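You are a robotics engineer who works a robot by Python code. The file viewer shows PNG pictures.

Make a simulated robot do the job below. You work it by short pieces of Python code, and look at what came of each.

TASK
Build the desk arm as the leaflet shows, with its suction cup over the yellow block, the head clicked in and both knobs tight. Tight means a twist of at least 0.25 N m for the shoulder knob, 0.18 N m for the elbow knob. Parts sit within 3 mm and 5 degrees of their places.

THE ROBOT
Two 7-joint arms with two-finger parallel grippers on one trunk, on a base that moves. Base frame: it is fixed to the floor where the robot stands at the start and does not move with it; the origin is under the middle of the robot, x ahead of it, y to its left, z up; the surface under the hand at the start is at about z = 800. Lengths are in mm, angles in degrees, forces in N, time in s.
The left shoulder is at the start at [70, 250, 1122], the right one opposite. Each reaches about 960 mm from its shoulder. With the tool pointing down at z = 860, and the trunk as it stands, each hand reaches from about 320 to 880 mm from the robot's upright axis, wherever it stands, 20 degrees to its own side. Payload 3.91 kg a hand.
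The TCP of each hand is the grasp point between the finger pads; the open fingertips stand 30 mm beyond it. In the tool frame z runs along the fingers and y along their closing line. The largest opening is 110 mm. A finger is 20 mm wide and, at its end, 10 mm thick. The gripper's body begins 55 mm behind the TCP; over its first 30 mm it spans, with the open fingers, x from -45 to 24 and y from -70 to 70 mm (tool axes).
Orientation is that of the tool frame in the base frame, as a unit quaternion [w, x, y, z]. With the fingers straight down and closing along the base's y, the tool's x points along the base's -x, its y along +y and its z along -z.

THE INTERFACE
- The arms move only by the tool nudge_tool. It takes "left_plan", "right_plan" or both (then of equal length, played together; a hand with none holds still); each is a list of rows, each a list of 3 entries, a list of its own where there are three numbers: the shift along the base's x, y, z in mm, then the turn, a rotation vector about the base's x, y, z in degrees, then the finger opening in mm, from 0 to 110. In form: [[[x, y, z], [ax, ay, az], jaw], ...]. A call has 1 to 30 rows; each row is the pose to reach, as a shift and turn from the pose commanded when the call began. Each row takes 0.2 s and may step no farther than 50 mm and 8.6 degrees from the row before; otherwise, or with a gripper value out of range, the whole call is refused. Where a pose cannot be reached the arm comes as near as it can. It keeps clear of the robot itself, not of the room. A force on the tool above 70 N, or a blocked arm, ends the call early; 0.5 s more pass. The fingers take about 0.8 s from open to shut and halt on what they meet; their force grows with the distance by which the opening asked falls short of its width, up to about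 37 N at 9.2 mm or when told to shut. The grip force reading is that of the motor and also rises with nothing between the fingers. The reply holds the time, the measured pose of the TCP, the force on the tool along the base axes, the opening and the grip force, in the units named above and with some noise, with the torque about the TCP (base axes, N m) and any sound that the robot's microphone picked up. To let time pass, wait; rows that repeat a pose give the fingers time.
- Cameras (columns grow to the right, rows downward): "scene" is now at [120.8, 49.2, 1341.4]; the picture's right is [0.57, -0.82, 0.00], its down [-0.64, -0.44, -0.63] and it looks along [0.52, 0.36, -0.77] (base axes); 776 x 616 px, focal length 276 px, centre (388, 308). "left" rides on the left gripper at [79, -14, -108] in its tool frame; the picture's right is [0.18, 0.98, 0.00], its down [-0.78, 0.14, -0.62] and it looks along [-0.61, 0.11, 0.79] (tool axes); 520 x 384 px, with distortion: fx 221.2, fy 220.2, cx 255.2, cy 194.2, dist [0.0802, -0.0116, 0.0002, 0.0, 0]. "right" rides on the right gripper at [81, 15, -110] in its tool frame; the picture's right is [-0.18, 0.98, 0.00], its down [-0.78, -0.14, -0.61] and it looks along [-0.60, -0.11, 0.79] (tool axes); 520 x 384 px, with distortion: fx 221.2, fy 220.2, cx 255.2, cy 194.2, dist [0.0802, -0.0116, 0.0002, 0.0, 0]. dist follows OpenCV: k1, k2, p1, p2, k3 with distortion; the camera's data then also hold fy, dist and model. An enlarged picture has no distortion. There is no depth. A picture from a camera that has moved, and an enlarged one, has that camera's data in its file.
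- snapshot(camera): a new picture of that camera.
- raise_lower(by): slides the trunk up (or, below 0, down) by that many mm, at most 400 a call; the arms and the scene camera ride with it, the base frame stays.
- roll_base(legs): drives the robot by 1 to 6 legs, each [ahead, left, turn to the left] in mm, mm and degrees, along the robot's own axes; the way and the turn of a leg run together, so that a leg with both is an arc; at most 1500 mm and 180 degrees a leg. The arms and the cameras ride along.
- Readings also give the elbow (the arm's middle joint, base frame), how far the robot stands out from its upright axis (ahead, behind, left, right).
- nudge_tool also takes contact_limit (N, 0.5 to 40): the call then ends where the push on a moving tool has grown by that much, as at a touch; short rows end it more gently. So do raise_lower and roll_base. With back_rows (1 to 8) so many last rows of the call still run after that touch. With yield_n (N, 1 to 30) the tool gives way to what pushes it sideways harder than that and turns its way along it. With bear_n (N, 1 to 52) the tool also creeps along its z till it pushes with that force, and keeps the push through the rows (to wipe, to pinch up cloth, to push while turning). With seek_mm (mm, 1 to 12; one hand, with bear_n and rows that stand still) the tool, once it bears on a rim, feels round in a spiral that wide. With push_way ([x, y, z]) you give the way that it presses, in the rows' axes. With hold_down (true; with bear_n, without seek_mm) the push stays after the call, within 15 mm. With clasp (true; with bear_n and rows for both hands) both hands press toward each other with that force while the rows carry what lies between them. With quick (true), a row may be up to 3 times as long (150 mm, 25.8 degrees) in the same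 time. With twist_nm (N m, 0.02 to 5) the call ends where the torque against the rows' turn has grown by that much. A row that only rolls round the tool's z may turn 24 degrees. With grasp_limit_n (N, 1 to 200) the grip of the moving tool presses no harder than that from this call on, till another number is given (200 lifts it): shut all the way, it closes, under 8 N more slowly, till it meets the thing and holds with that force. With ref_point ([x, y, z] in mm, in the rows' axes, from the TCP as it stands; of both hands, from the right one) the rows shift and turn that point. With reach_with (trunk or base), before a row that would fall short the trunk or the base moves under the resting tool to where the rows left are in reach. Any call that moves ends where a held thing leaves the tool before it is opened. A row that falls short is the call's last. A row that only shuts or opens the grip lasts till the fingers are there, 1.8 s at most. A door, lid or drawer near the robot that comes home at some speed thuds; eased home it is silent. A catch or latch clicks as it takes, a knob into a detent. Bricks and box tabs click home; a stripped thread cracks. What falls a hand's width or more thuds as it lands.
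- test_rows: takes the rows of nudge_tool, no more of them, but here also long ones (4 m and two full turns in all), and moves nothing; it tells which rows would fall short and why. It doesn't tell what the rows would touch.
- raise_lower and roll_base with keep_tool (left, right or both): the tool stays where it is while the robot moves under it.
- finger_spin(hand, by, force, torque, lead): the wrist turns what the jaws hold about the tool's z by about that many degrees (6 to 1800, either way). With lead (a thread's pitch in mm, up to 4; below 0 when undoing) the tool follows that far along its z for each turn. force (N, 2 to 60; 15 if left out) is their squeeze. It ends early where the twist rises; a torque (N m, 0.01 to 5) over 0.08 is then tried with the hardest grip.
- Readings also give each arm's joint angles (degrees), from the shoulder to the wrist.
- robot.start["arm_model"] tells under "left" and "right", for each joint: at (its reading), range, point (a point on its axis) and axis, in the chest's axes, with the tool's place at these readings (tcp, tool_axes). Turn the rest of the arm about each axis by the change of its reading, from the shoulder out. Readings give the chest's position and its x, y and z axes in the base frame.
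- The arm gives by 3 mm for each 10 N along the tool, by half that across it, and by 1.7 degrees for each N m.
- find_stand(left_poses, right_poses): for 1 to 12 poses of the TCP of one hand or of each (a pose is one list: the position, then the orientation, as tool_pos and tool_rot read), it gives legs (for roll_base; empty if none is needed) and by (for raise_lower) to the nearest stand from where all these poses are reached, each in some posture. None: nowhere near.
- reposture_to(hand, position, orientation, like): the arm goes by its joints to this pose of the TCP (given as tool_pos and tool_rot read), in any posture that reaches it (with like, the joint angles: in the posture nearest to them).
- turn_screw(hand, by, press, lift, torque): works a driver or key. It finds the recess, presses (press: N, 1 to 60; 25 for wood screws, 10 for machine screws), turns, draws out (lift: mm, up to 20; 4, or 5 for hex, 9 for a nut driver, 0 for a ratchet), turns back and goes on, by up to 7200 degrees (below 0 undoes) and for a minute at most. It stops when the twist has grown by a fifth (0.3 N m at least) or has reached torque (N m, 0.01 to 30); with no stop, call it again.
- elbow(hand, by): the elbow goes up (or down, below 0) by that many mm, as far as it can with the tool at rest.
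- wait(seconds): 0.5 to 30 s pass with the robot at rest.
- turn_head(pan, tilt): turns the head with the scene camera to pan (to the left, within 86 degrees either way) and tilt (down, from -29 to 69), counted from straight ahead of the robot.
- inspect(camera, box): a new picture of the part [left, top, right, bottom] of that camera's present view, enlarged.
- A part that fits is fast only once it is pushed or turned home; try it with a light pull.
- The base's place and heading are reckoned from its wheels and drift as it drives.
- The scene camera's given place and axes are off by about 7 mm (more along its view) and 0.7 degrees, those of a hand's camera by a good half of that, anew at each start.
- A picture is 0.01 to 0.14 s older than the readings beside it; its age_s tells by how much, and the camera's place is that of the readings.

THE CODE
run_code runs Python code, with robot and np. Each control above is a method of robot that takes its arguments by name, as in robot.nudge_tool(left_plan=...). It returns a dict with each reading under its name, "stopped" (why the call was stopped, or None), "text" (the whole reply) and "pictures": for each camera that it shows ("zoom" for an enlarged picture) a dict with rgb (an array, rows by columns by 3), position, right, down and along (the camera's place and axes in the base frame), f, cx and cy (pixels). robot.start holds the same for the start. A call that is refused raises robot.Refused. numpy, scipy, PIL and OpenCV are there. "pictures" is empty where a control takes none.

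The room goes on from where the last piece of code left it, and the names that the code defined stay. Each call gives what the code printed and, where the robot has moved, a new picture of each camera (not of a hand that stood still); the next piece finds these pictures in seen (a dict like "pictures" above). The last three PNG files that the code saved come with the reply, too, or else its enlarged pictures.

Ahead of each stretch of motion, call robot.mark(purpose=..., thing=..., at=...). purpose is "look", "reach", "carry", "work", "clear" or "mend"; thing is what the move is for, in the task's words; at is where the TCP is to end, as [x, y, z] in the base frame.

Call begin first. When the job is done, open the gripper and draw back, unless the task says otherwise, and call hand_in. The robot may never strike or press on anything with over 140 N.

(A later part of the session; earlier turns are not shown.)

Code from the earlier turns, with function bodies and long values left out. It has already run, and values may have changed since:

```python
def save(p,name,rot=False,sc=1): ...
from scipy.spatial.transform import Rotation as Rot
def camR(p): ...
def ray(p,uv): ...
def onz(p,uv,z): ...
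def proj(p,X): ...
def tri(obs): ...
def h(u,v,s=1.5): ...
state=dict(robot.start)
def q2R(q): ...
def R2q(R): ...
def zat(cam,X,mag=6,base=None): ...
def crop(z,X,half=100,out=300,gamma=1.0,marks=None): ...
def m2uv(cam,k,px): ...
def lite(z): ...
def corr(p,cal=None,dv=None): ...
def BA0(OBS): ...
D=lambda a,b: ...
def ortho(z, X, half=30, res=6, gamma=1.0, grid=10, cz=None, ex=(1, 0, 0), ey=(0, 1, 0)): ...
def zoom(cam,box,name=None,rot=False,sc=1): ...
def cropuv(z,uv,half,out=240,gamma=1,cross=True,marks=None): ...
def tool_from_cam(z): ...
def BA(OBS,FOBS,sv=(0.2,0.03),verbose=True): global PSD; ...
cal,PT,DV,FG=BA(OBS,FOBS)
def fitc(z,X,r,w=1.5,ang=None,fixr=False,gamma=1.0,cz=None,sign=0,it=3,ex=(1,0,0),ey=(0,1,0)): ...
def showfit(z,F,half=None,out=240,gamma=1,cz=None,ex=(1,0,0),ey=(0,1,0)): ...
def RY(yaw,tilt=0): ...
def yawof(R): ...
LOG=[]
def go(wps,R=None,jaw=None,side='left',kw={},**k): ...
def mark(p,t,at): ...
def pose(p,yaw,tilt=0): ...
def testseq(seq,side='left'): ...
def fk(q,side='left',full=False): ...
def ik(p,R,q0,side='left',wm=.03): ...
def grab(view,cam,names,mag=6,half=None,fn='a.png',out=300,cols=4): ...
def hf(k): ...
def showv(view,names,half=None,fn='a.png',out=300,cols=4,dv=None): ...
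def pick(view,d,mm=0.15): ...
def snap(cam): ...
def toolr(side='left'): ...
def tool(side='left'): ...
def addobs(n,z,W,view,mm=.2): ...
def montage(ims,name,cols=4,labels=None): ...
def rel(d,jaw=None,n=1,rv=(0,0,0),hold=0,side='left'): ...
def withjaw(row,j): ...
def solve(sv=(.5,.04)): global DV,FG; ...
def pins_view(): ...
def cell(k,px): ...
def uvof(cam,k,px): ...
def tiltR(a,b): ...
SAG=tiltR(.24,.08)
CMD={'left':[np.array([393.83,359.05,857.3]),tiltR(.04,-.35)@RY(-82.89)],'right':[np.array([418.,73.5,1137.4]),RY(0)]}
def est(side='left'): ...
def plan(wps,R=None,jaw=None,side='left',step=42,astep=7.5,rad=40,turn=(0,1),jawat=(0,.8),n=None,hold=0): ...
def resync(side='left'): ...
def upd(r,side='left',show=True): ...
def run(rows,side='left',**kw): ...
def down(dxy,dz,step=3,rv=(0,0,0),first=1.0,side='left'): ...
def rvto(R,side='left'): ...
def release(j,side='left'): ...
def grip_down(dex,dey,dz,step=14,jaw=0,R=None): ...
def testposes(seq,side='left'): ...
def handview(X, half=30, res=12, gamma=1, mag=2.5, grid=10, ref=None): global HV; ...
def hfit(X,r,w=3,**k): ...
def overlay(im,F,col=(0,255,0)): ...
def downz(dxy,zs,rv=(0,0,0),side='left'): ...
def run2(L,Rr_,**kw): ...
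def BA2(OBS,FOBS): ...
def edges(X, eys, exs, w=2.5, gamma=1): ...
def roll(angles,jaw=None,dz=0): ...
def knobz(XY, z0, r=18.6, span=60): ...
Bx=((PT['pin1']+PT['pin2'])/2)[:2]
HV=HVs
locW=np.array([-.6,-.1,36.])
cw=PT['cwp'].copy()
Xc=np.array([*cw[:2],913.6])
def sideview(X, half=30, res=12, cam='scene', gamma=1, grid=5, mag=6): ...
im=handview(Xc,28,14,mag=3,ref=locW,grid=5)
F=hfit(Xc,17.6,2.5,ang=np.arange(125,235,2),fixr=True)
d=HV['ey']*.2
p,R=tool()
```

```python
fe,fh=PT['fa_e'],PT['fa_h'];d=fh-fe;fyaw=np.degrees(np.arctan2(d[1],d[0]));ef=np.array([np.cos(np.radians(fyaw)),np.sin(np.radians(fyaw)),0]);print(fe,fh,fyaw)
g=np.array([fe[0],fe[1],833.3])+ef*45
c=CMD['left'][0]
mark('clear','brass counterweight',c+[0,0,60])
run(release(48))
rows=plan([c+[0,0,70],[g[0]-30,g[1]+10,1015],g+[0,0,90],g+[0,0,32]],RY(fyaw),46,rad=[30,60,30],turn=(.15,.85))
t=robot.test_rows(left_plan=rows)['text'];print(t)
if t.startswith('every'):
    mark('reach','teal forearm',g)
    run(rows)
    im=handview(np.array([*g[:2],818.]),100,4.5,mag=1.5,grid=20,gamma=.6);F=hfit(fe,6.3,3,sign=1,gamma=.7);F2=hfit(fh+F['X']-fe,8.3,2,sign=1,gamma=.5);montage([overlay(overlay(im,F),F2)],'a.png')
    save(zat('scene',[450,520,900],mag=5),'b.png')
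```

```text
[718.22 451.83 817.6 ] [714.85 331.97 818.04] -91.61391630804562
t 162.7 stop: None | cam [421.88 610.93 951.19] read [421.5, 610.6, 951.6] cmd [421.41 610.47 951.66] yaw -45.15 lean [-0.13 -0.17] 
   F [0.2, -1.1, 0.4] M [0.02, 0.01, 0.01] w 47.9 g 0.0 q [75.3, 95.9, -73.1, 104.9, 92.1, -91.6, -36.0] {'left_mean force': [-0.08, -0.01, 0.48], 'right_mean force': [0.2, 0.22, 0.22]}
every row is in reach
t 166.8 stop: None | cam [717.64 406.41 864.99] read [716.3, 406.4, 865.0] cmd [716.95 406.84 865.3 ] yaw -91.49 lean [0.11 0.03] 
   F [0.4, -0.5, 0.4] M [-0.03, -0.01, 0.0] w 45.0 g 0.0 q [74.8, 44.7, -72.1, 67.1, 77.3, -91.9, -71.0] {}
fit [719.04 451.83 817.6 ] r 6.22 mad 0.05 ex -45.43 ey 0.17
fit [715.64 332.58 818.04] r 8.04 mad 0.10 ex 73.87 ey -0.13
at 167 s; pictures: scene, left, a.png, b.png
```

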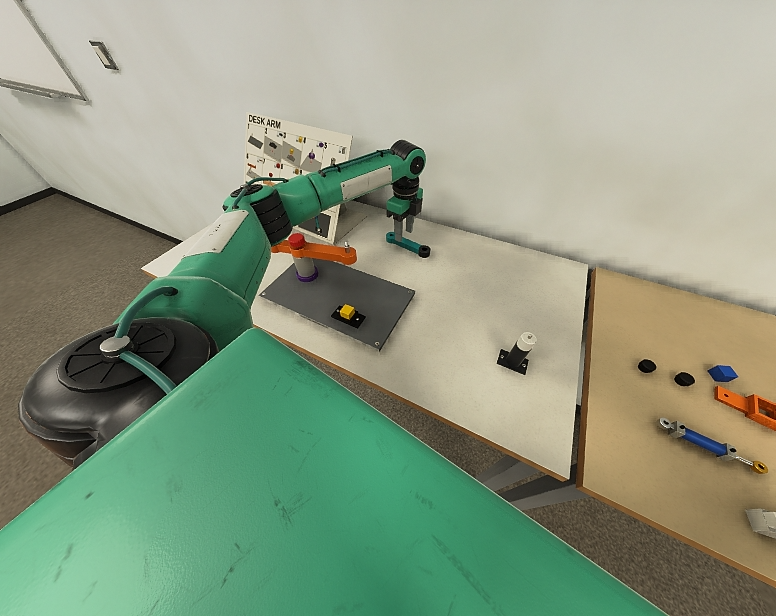

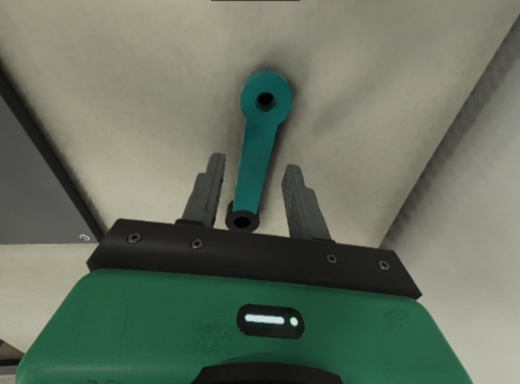

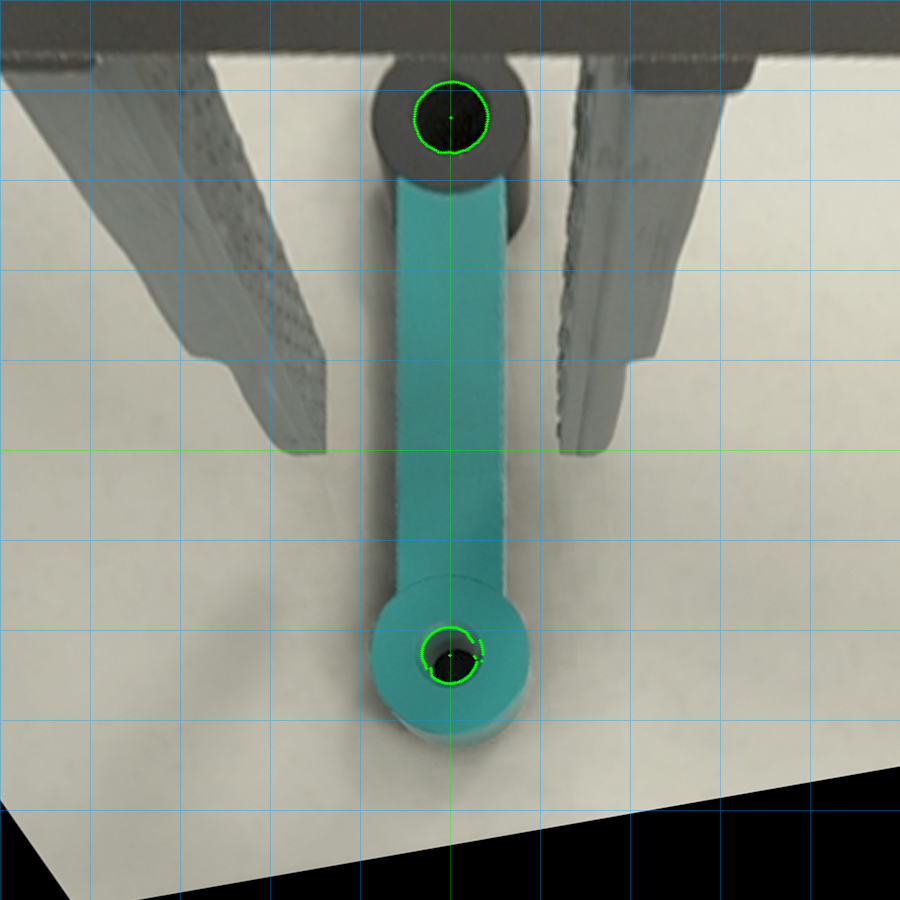

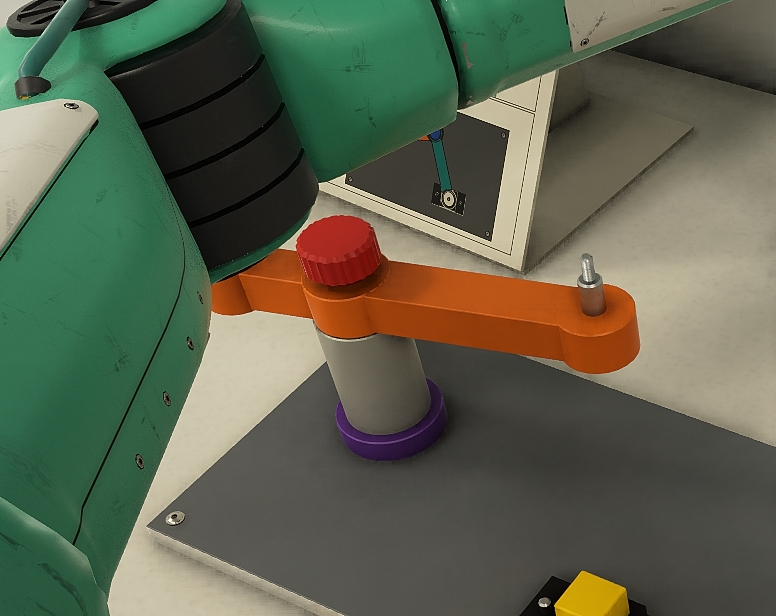

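```python
print(state['left_elbow'],[l['left_elbow'] for l in LOG if l['left_elbow'][2]<1090])
if state['left_elbow'][2]>1050:
    grip_down(0,0,32.2)
    print(state['left_elbow'])
    Xf=np.array([*fe[:2],818.2])
    im=handview(Xf,70,6,mag=2.5);F=hfit(Xf,6.3,2,sign=1,gamma=.7);im=overlay(im,F);F2=hfit(F['X'],17.7,1.2,ang=list(range(50,140,2))+list(range(265,310,2)));montage([overlay(im,F2)],'b.png')
    p,R=tool();locF=R.T@(F2['X']-p);print(locF)
    im=handview(np.array([*g[:2],818.]),100,4.5,mag=1.5,grid=20,gamma=.6)
    print(edges(Xf,[12,-12],np.arange(22,50,1.)),edges(Xf,[12,-12],np.arange(-30,-18,.5)))
```

```text
[358.3, 520.9, 1048.8] [[416.3, 443.3, 1075.3], [415.8, 440.9, 1056.8], [231.4, 618.2, 1088.2], [237.6, 613.5, 1079.8], [412.2, 443.5, 1048.7], [410.7, 440.9, 1031.4], [358.3, 520.9, 1048.8]]
at 167 s; pictures: none, as the robot has not moved
```

```python
r=robot.elbow(hand='left',by=80);upd(r);print(state['left_elbow'])
im=handview(np.array([*g[:2],818.]),100,4.5,mag=1.5,grid=20,gamma=.6);F=hfit(fe,6.3,3,sign=1,gamma=.7)
if state['left_elbow'][2]>1075 and F['mad']<.2:
    grip_down(F['d'][0]+45,F['d'][1],est()[0][2]-832.8)
    print(state['left_elbow'])
    Xf=np.array([*fe[:2],818.2])
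    im=handview(Xf,70,6,mag=2.5);F=hfit(Xf,6.3,2,sign=1,gamma=.7);im=overlay(im,F);F2=hfit(F['X'],17.7,1.2,ang=list(range(50,140,2))+list(range(265,310,2)));montage([overlay(im,F2)],'b.png')
    p,R=tool();locF=R.T@(F2['X']-p);print(locF)
    im=handview(np.array([*g[:2],818.]),100,4.5,mag=1.5,grid=20,gamma=.6)
    print(edges(Xf,[12,-12],np.arange(22,50,1.)),edges(Xf,[12,-12],np.arange(-30,-18,.5)))
```

```text
t 168.2 stop: None | cam [716.29 407.55 864.73] read [717.1, 406.7, 865.8] cmd [716.95 406.84 865.3 ] yaw -91.51 lean [ 0.25 -0.06] 
   F [0.2, -0.1, -0.1] M [-0.02, -0.04, 0.01] w 45.0 g 0.1 q [94.1, 44.8, -107.7, 67.2, 98.5, -77.1, -70.5] {}
[368.6, 517.8, 1135.0]
fit [718.06 452.4  817.6 ] r 6.24 mad 0.05 ex -44.90 ey 0.48
t 170.2 stop: None | cam [718.32 408.05 830.94] read [717.0, 408.2, 831.5] cmd [717.43 406.73 832.84] yaw -91.36 lean [ 0.05 -0.02] 
   F [-0.8, -0.4, 0.2] M [-0.06, -0.03, 0.01] w 23.0 g 36.7 q [90.7, 44.1, -107.2, 65.6, 97.5, -74.7, -71.1] {'left_mean force': [0.04, 0.04, 0.53], 'right_mean force': [-0.05, 0.12, 0.2]}
[370.8, 514.7, 1115.4]
fit [719.24 452.75 818.2 ] r 6.18 mad 0.03 ex -44.71 ey -0.17
fit [719.26 452.7  818.2 ] r 17.71 mad 0.02 ex -44.67 ey -0.15
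[44.66 -0.14 12.72]
[(np.float64(11.65), np.float64(-0.35), np.float64(0.12)), (np.float64(-11.88), np.float64(2.13), np.float64(0.04))] [(np.float64(11.57), np.float64(0.16), np.float64(0.03)), (np.float64(-12.55), np.float64(0.41), np.float64(0.04))]
at 170 s; pictures: scene, left, b.png
```

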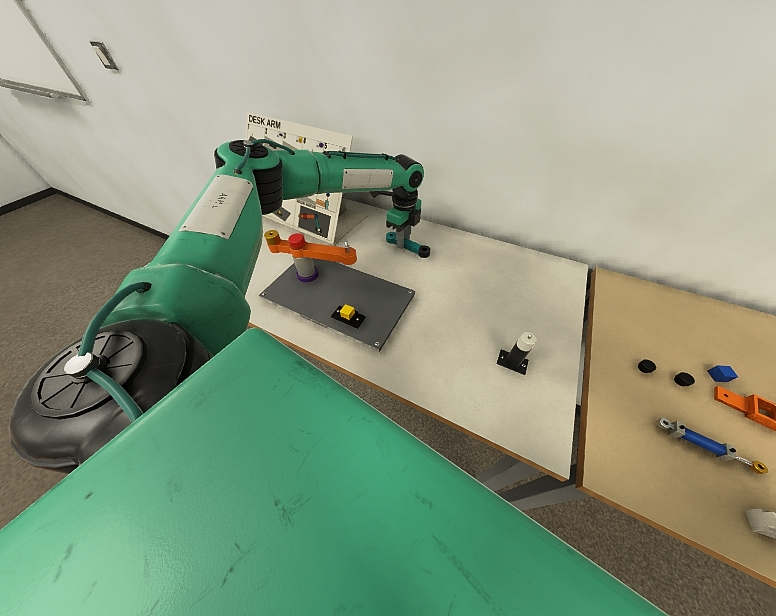

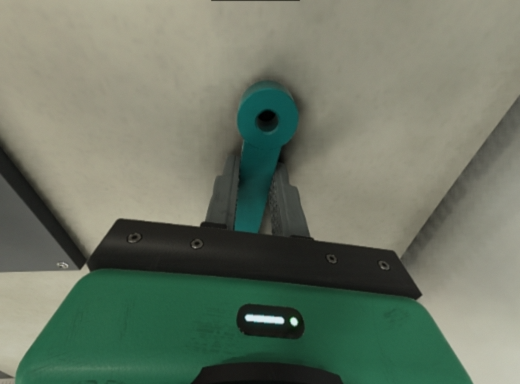

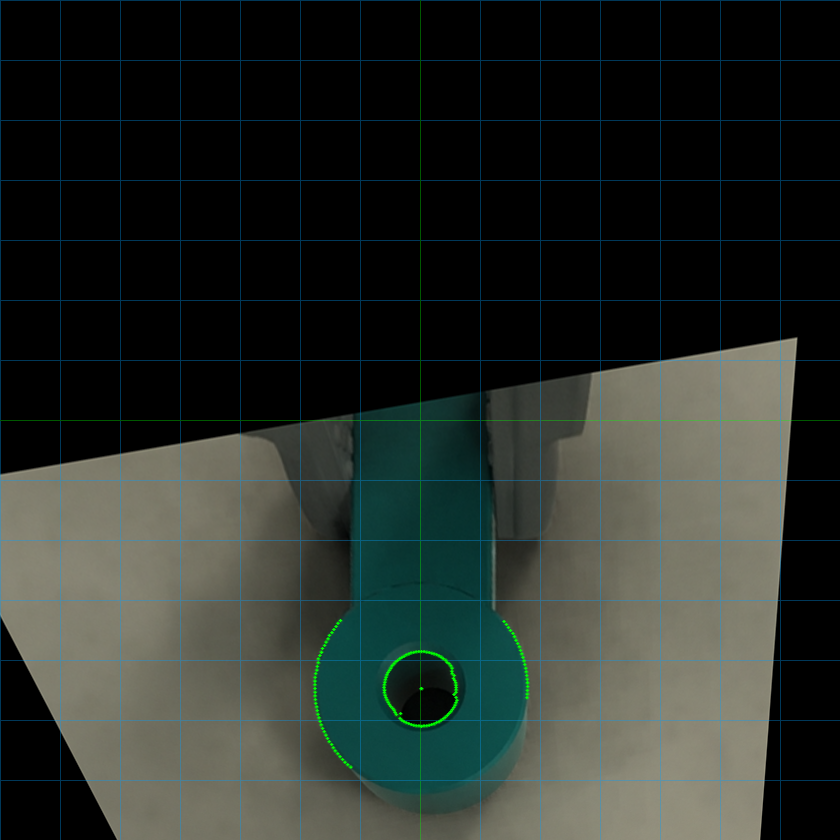

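```python
Ex=PT['elb'].copy();a2=np.degrees(np.arctan2(*(Bx-Ex[:2])[::-1]));print(a2)
Rf=RY(a2-.15);locF=np.array([44.4,-.1,13.3]);tp=Ex+[0,0,6+18]-Rf@locF;c=CMD['left'][0]
mark('carry','teal forearm onto the elbow stud',[tp[0],tp[1],946])
go([[c[0]-15,c[1],1005],[tp[0],tp[1],1003],tp],Rf,rad=[70,30],turn=(.25,.9),hold=1)
p,R=tool();Xh=p+R@locF
im=handview(Xh,24,15,mag=3,ref=locF);F=hfit(Xh,17.8,1.2,ang=list(range(50,140,2))+list(range(265,310,2)));im=overlay(im,F)
im2=handview(Ex,12,30,mag=5,ref=locF+[0,0,18],grid=2,gamma=.7);montage([im,im2],'a.png')
montage([sideview([*Ex[:2],940],35,12,gamma=.7)],'b.png')
grab('left17','left',['s_fr','pin1','pin2','s_nr'],mag=5,fn='c.png')
```

```text
-145.7479644451412
t 173.4 stop: None | cam [456.79 402.52 983.87] read [456.8, 403.6, 982.7] cmd [456.4  402.18 982.78] yaw -145.93 lean [0.05 0.09] 
   F [0.1, 0.0, -1.1] M [0.02, -0.01, 0.02] w 23.0 g 37.2 q [110.7, 78.0, -104.1, 120.8, 96.7, -93.0, -103.6] {}
fit [493.6  427.47 970.64] r 17.81 mad 0.02 ex -0.05 ey 0.06
left is [-0.71  0.7   0.  ]
at 173 s; pictures: scene, left, a.png, b.png, c.png
```

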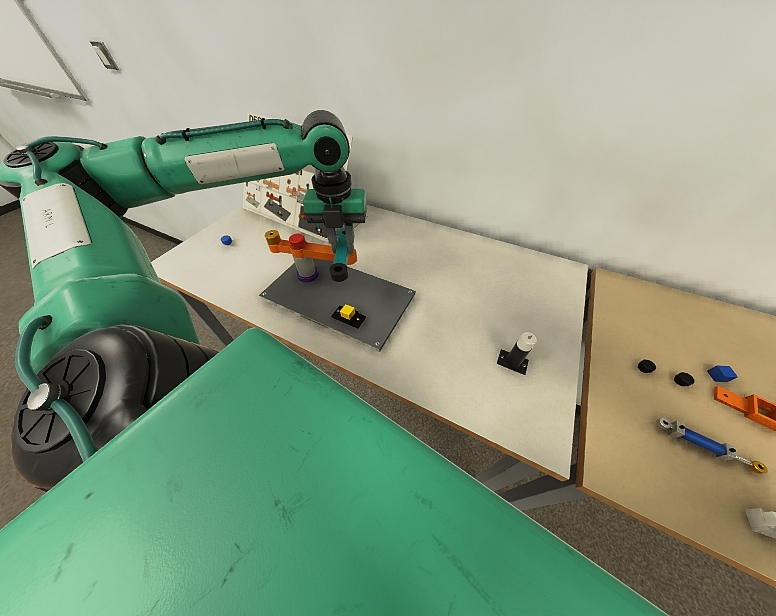

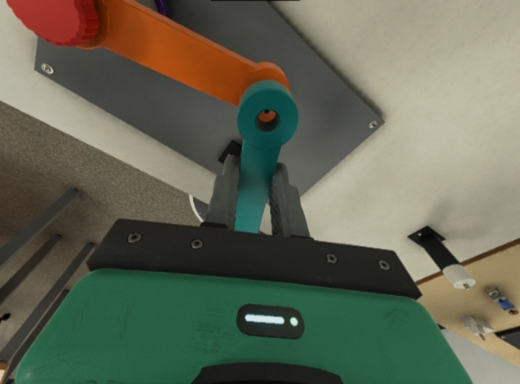

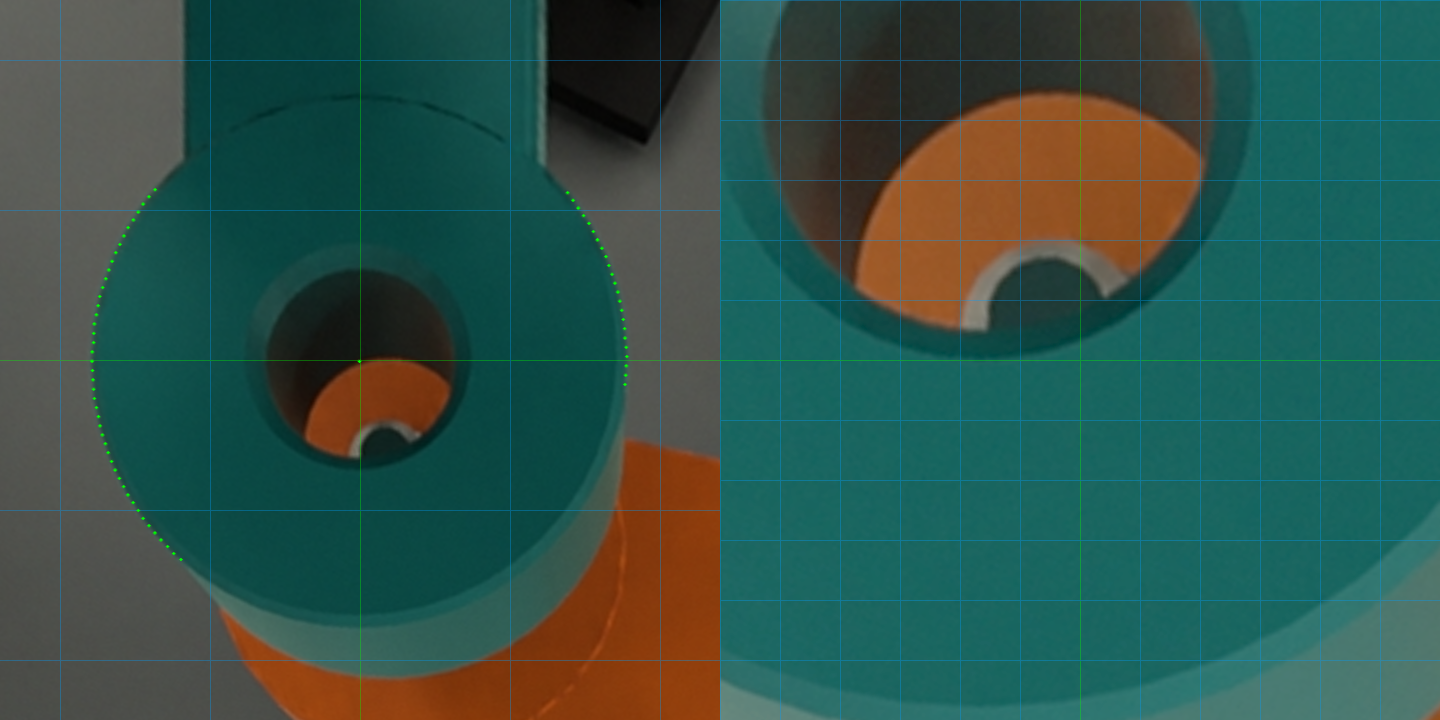

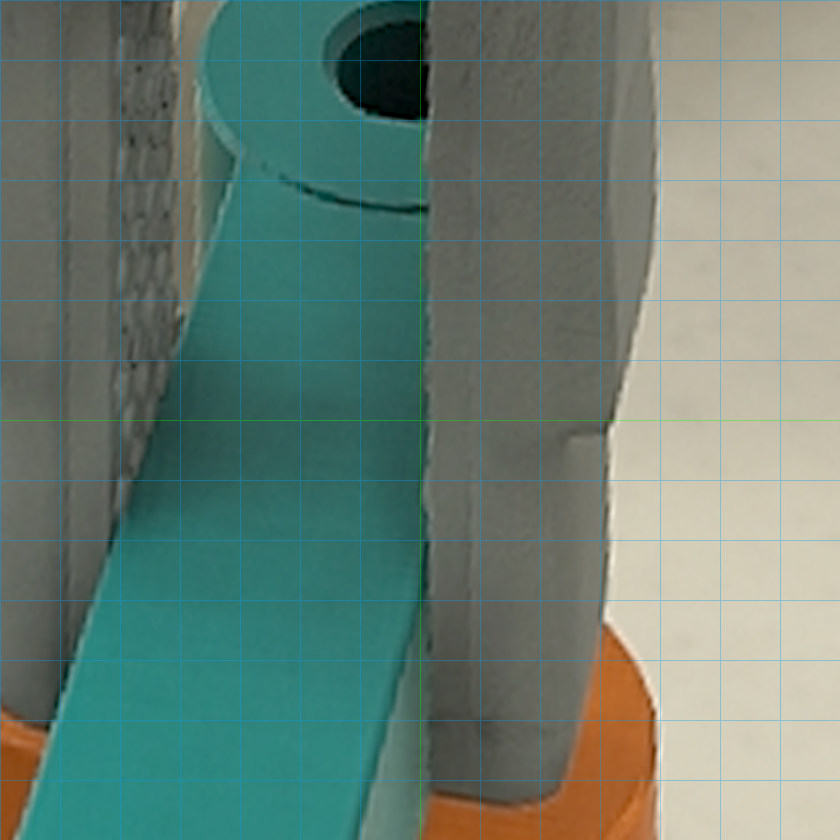

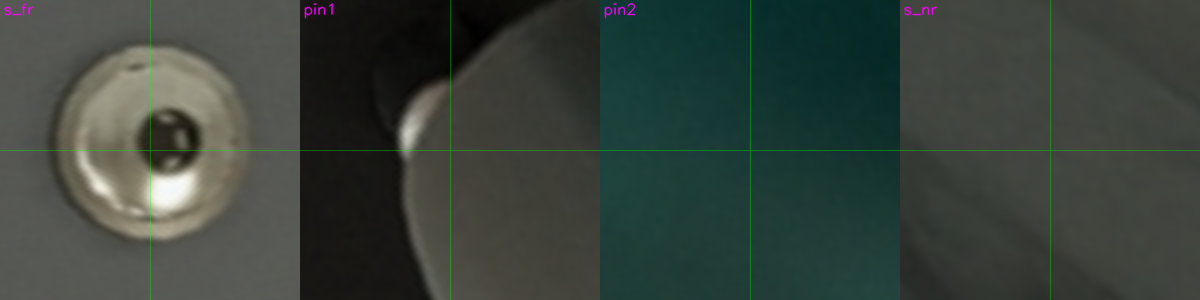

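```python
d=(HV['ex']*1.15+HV['ey']*.95)*.7
r=run(downz(d,[2,6,10,13.5,15.5]),contact_limit=6)
p,R=tool()
im2=handview(Ex+[0,0,.7],12,30,mag=5,ref=locF+[0,0,18],grid=2,gamma=.7);montage([im2],'a.png')
```

```text
t 174.7 stop: None | cam [455.34 401.96 968.08] read [455.9, 402.4, 967.5] cmd [456.11 401.18 967.28] yaw -145.94 lean [ 0.02 -0.11] 
   F [1.0, -0.2, 0.2] M [0.03, 0.01, 0.03] w 23.0 g 36.6 q [109.0, 78.2, -104.7, 121.4, 95.2, -91.3, -103.3] {}
at 175 s; pictures: scene, left, a.png
```

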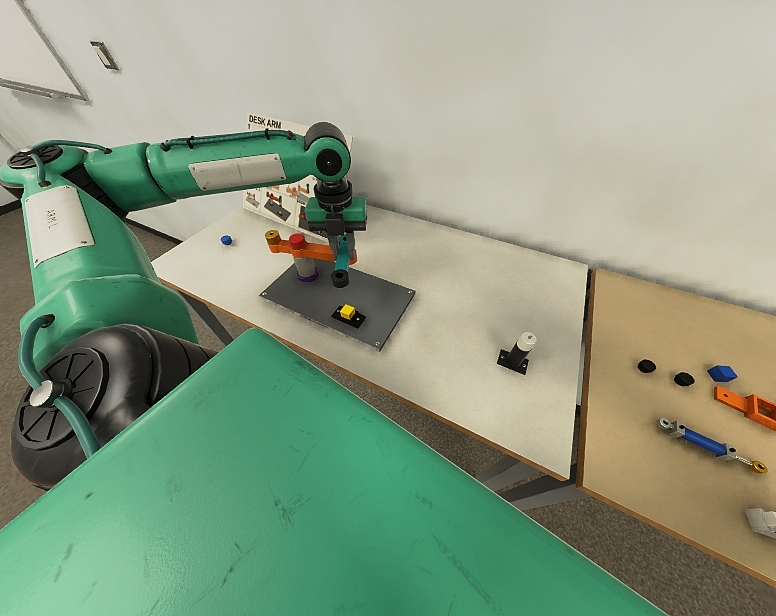

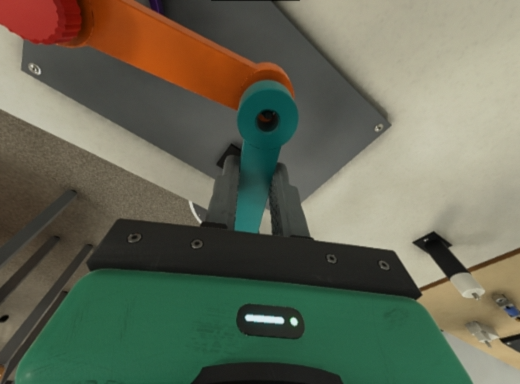

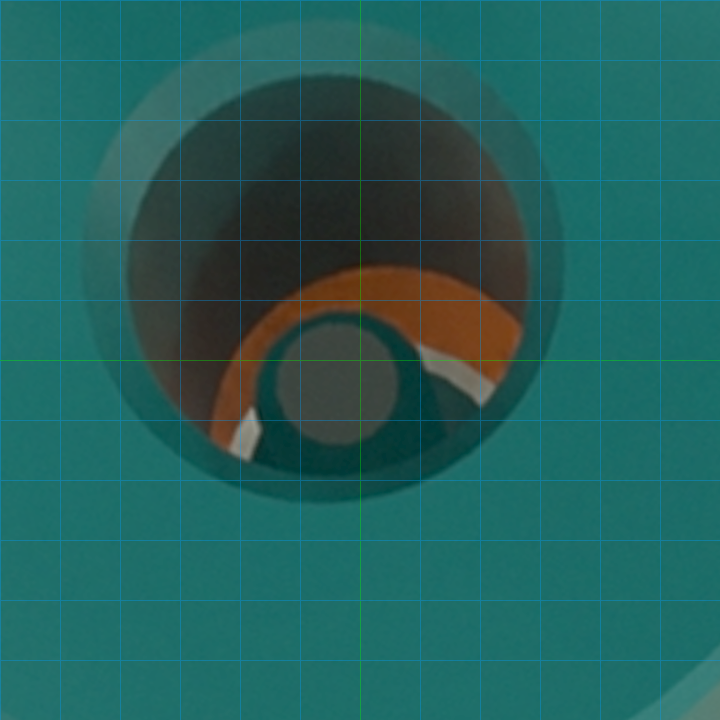

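```python
d=HV['ex']*-.65+HV['ey']*.7
r=run(downz(d,[1,3,5,7.5,10.5,13.5,16,18,20,22,24,26]),contact_limit=7)
p,R=tool();Xh=p+R@locF
im=handview(Xh,24,15,mag=3,ref=locF);F=hfit(Xh,17.8,1.2,ang=list(range(50,140,2))+list(range(265,310,2)));im=overlay(im,F)
def socket(z0,fn=None):
    X=np.array([*Bx,z0]);z=zat('scene',X);F=fitc(z,X,17.7,4,gamma=.5,ang=np.arange(-60,-5,2).tolist()+np.arange(85,160,2).tolist(),sign=1);F2=fitc(z,F['X'],8.2,2,gamma=.5,sign=1)
    u=Bx-corr(z)['position'][:2];u/=np.linalg.norm(u);l=np.array([-u[1],u[0]])
    for f in (F,F2): print('socket',f['X'],'r %.2f mad %.2f'%(f['r'],f['mad']),'along %.2f left %.2f'%((f['X'][:2]-Bx)@u,(f['X'][:2]-Bx)@l))
    return ortho(z,X,24,15,.5,grid=4,ex=(*u,0),ey=(*l,0))
montage([im,socket(Xh[2])],'a.png');save(zat('scene',[440,400,900]),'b.png')
```

```text
t 177.6 stop: stopped in row 12 (left hand): the force on the tool changed by as much as was asked; the commanded pose now lies on the row's line, as far along as the tool got | cam [454.9  402.12 948.73] read [455.8, 402.6, 947.7] cmd [457.04 400.97 941.28] yaw -146.06 lean [0.49 0.29] 
   F [-0.1, 0.5, 0.3] M [0.03, -0.07, -0.03] w 23.0 g 36.8 q [106.6, 78.4, -105.3, 121.8, 92.6, -88.8, -103.1] {'stopped in row 12 (left hand)': "the force on the tool changed by as much as was asked; the commanded pose now lies on the row's line, as far along as the tool got"}
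fit [491.9  427.08 935.87] r 17.82 mad 0.02 ex -0.10 ey 0.05
socket [391.79 357.6  935.87] r 17.45 mad 0.07 along -3.06 left 0.29
socket [391.19 357.22 935.87] r 8.28 mad 0.05 along -3.74 left 0.50
at 178 s; pictures: scene, left, a.png, b.png
```

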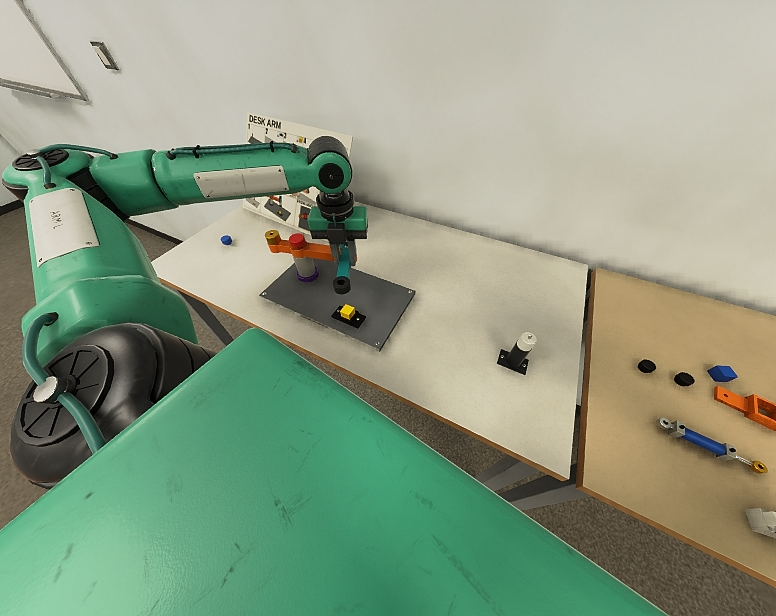

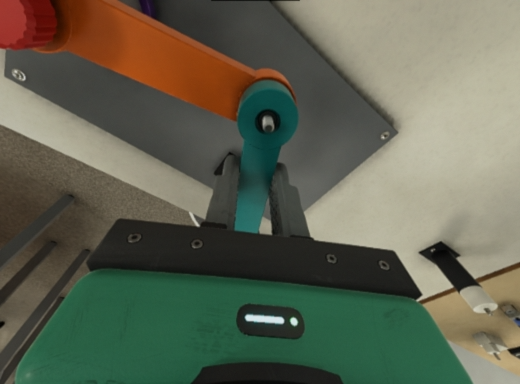

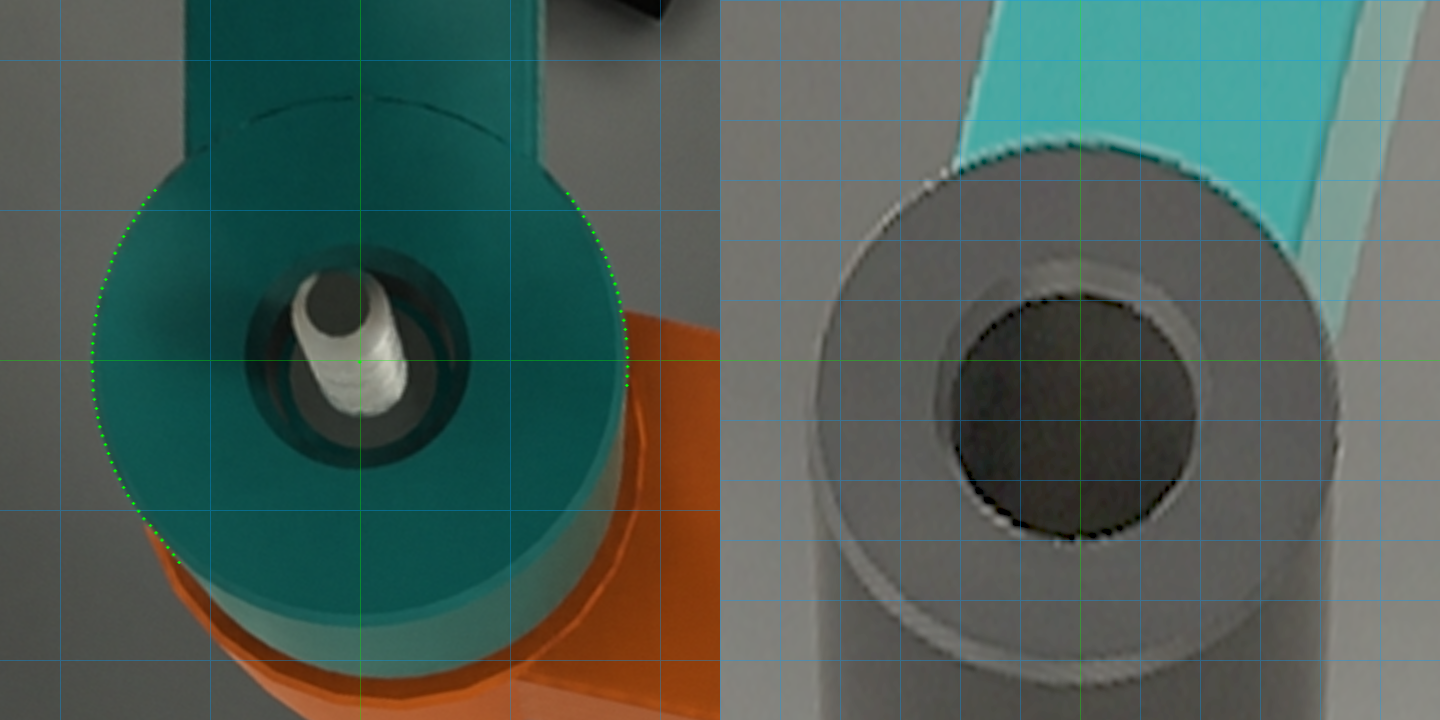

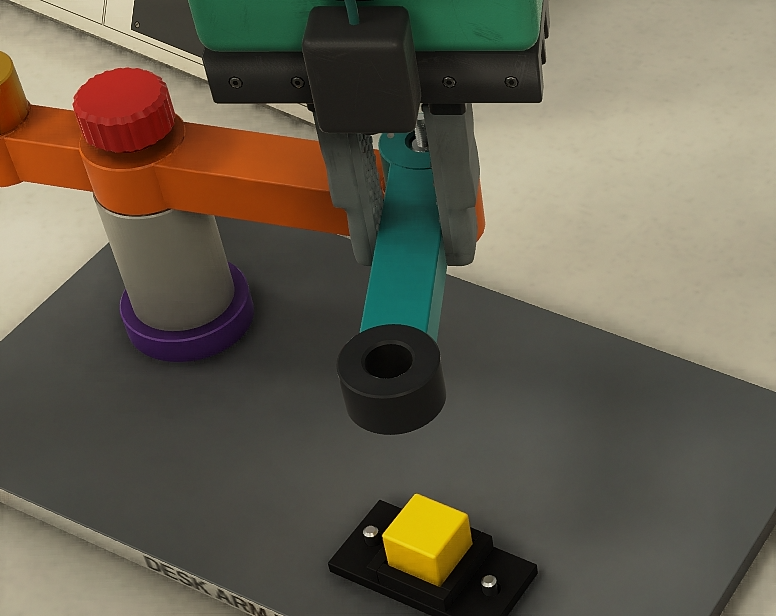

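```python
blue=PT['blue'].copy();print(blue,PSD['blue']);g=np.array([blue[0],blue[1],836.8]);Rb=RY(-50);c=CMD['left'][0]
mark('clear','teal forearm',c+[0,0,70])
run([[[0,0,-1.2],[0,0,0],0.],[[0,0,-1.2],[0,0,0],40.]])
c=CMD['left'][0]
rows=plan([c+[0,0,70],[g[0],g[1]-60,1015],g+[0,0,90],g+[0,0,31]],Rb,48,rad=[30,60,30],turn=(.15,.85),hold=1)
t=robot.test_rows(left_plan=rows)['text'];print(t)
if t.startswith('every'):
    mark('reach','blue elbow knob',g)
    run(rows);print(state['left_elbow'])
    im=handview(blue,24,15);F=hfit(blue-[0,0,2],14.6,3.5,ang=np.arange(-100,101,2));montage([overlay(im,F),socket(928)],'a.png')
    save(zat('scene',[440,430,900]),'b.png')
```

```text
[415.14 875.91 820.74] [0.79 1.39 1.48]
t 178.2 stop: None | cam [457.19 401.04 946.51] read [456.0, 403.4, 946.3] cmd [455.35 402.36 947.02] yaw -145.99 lean [ 0.03 -0.04] 
   F [0.5, -0.2, -0.4] M [0.04, 0.01, -0.04] w 40.1 g 0.0 q [106.4, 78.3, -105.3, 121.3, 93.1, -88.8, -103.5] {}
every row is in reach
t 183.1 stop: None | cam [416.21 876.73 867.32] read [416.4, 875.2, 866.1] cmd [415.14 875.91 867.8 ] yaw -50.20 lean [ 0.47 -0.45] 
   F [0.0, 0.3, 0.8] M [0.04, 0.05, 0.02] w 46.1 g 0.1 q [96.7, 84.3, -110.6, 49.2, 100.5, -79.6, -86.5] {}
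[128.9, 644.8, 1117.0]
fit [414.41 876.63 818.74] r 14.74 mad 0.18 ex -1.36 ey -1.49
socket [393.13 359.47 928.  ] r 17.97 mad 0.07 along -0.77 left 0.53
socket [392.94 359.31 928.  ] r 8.43 mad 0.17 along -1.02 left 0.56
at 183 s; pictures: scene, left, a.png, b.png
```

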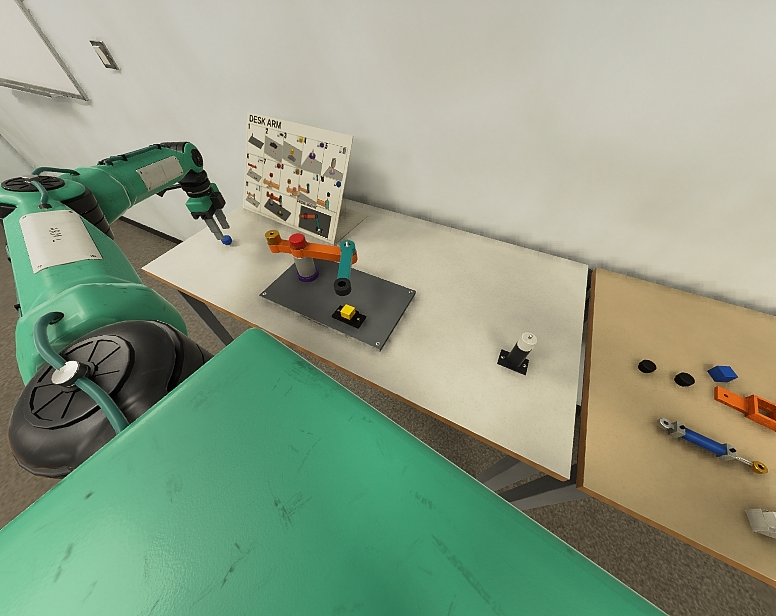

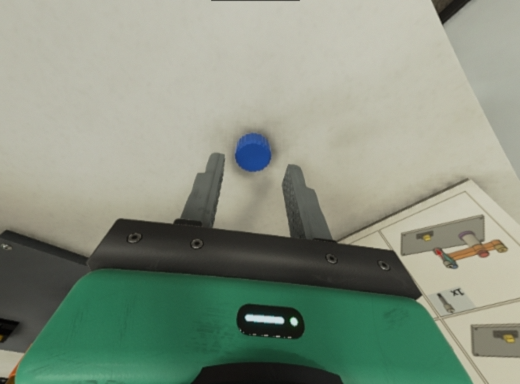

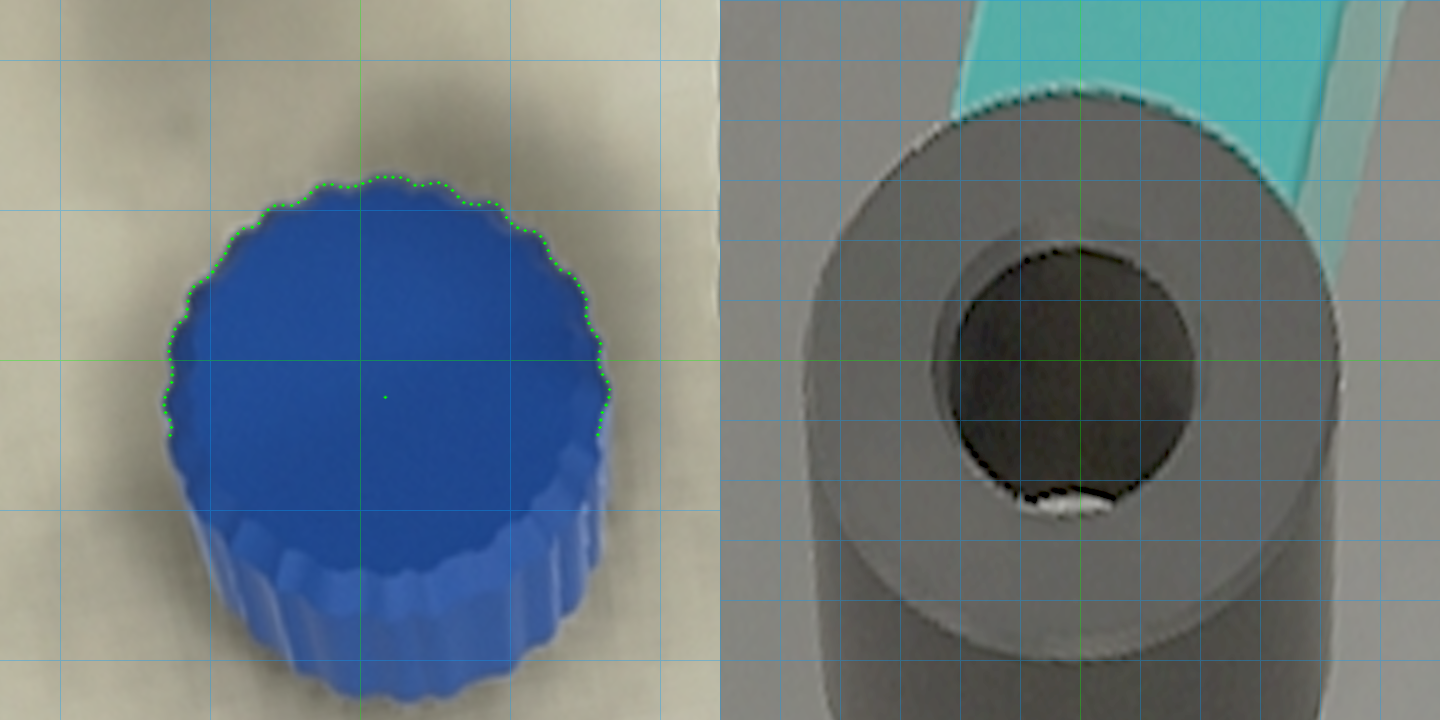

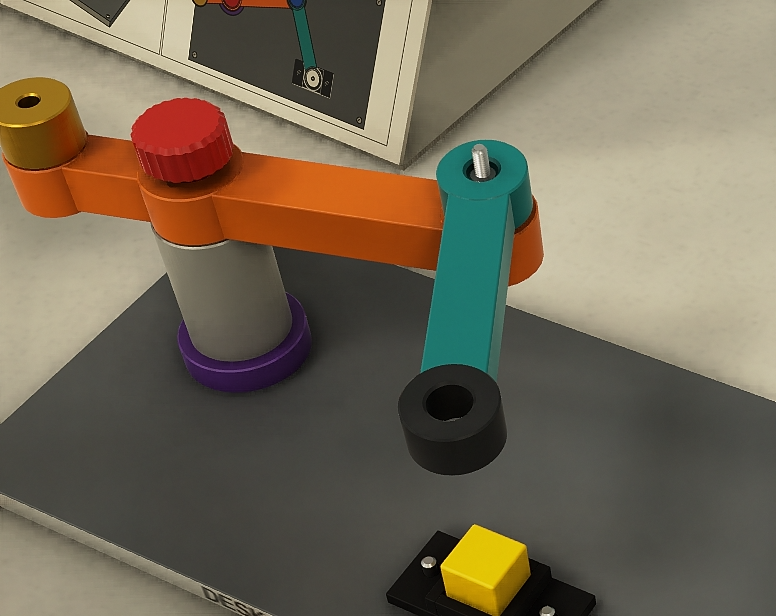

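```python
grab('scene18','scene',['elb'],fn='c.png')
Rfix=SAG.T@Rot.from_rotvec(np.radians(rvto(Rb)*.7)).as_matrix()@CMD['left'][1]
grip_down(-.9,-1.5,30.3,R=Rfix)
im=handview(blue,24,15);F=hfit(blue-[0,0,2],14.7,2,ang=np.arange(-60,61,1.5),fixr=True);montage([overlay(im,F),sideview([*blue[:2],815],24,15)],'a.png')
p,R=tool();print(R.T@(F['X']-p))
```

```text
t 185.3 stop: None | cam [414.81 875.03 836.19] read [413.1, 875.3, 836.5] cmd [413.41 875.64 837.5 ] yaw -49.65 lean [ 0.53 -0.02] 
   F [-0.2, 0.2, -0.6] M [0.0, 0.03, 0.0] w 28.9 g 37.1 q [92.2, 83.9, -111.4, 49.3, 103.4, -75.2, -86.1] {'left_mean force': [-0.28, -0.09, 0.02], 'right_mean force': [0.17, -0.02, -0.01]}
fit [414.24 875.91 818.74] r 14.70 mad 0.20 ex -1.20 ey -0.03
left is [-0.94  0.34  0.  ]
[ 1.15  0.02 17.44]
at 185 s; pictures: scene, left, c.png, a.png
```

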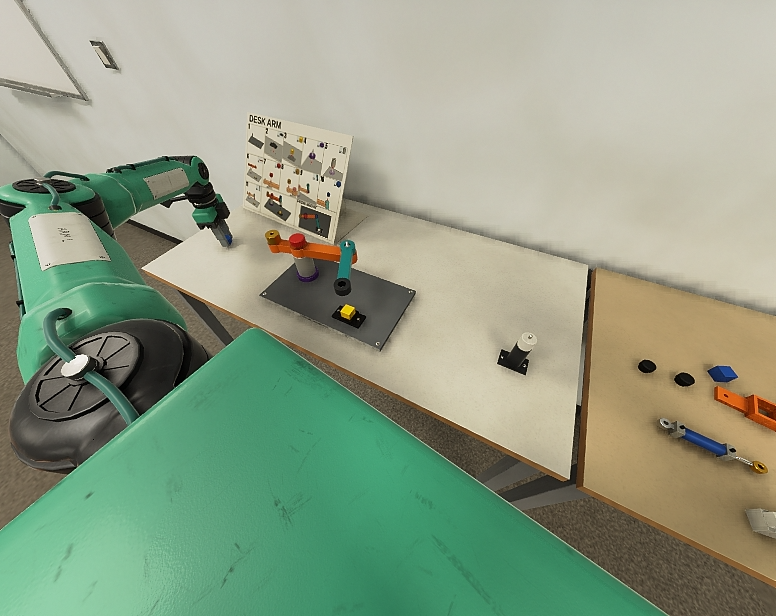

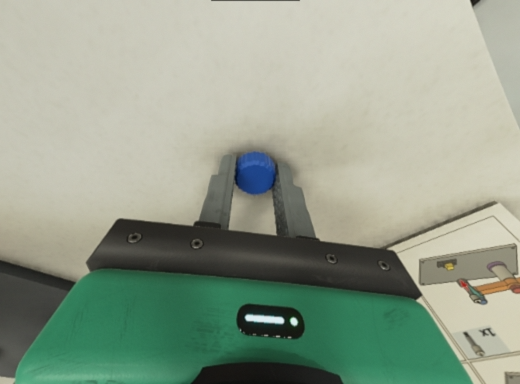

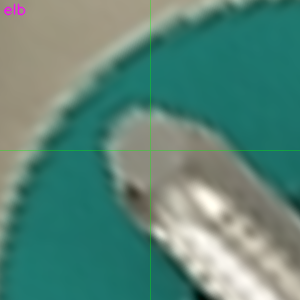

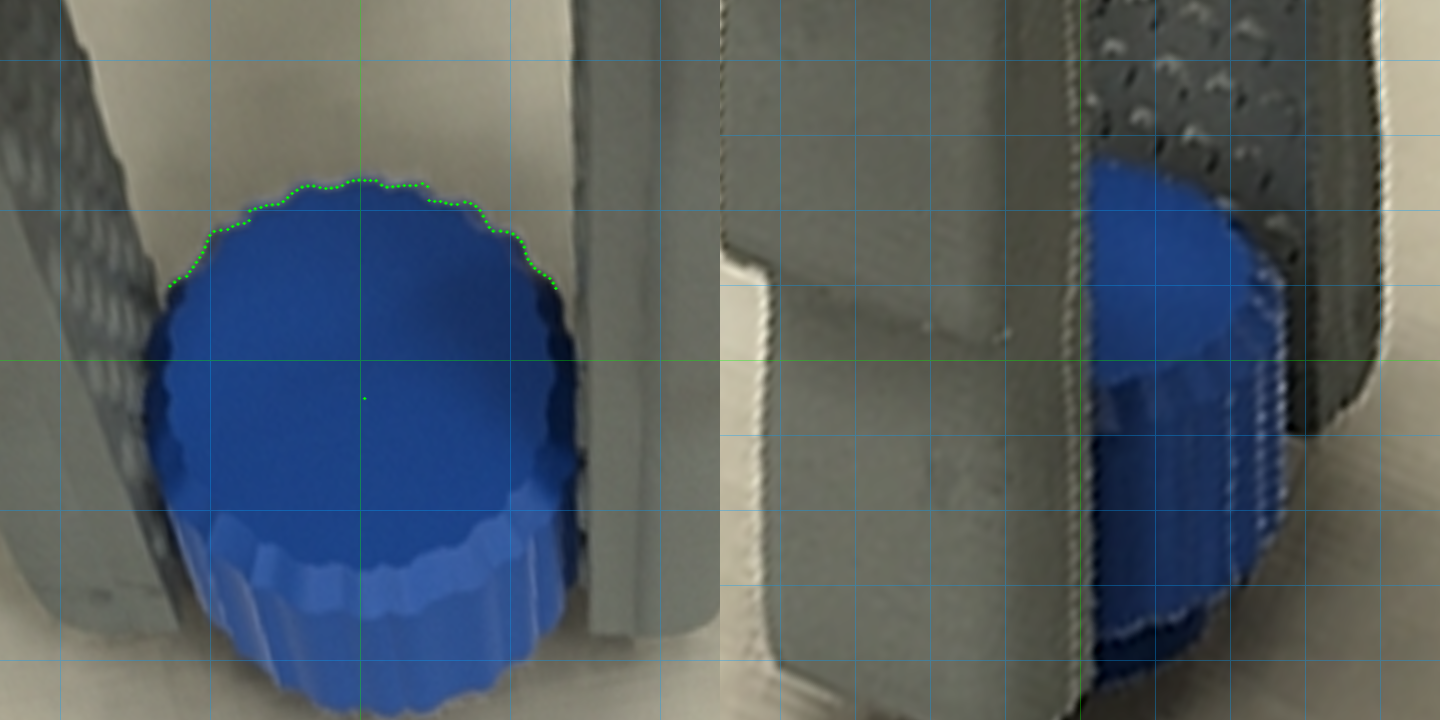

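```python
c=CMD['left'][0];Rb2=RY(-45);locK2=np.array([1.1,0,36.4]);tp=Ex+[0,0,5.5]-Rb2@locK2
mark('carry','blue elbow knob onto the stud',tp-[0,0,12])
go([c+[0,-10,190],[tp[0],tp[1],1025],tp],Rb2,rad=[70,35],hold=1)
def bluecheck():
    p,R=tool();Xc=np.array([*Ex[:2],934.])
    im=handview(Xc,28,14,mag=3,ref=locK2,grid=5);F=hfit(Xc,17.6,2.5,ang=np.arange(125,225,2),fixr=True);im=overlay(im,F)
    montage([im,sideview([*Ex[:2],950],28,14,gamma=.7)],'a.png')
bluecheck()
grab('left19','left',['s_nl','s_nr','pin1','pin2','s_fr'],mag=5,fn='c.png',cols=5)
```

```text
t 190.7 stop: None | cam [496.21 425.39 986.47] read [494.2, 426.2, 986.5] cmd [493.89 426.38 987.38] yaw -45.10 lean [ 0.28 -0.18] 
   F [-0.5, 0.3, 0.0] M [-0.01, 0.01, 0.03] w 28.9 g 37.4 q [108.8, 75.5, -102.6, 112.8, 96.4, -92.9, -8.0] {}
fit [492.07 425.48 934.  ] r 17.60 mad 0.20 ex -2.09 ey -2.92
left is [-0.71  0.7   0.  ]
at 191 s; pictures: scene, left, a.png, c.png
```

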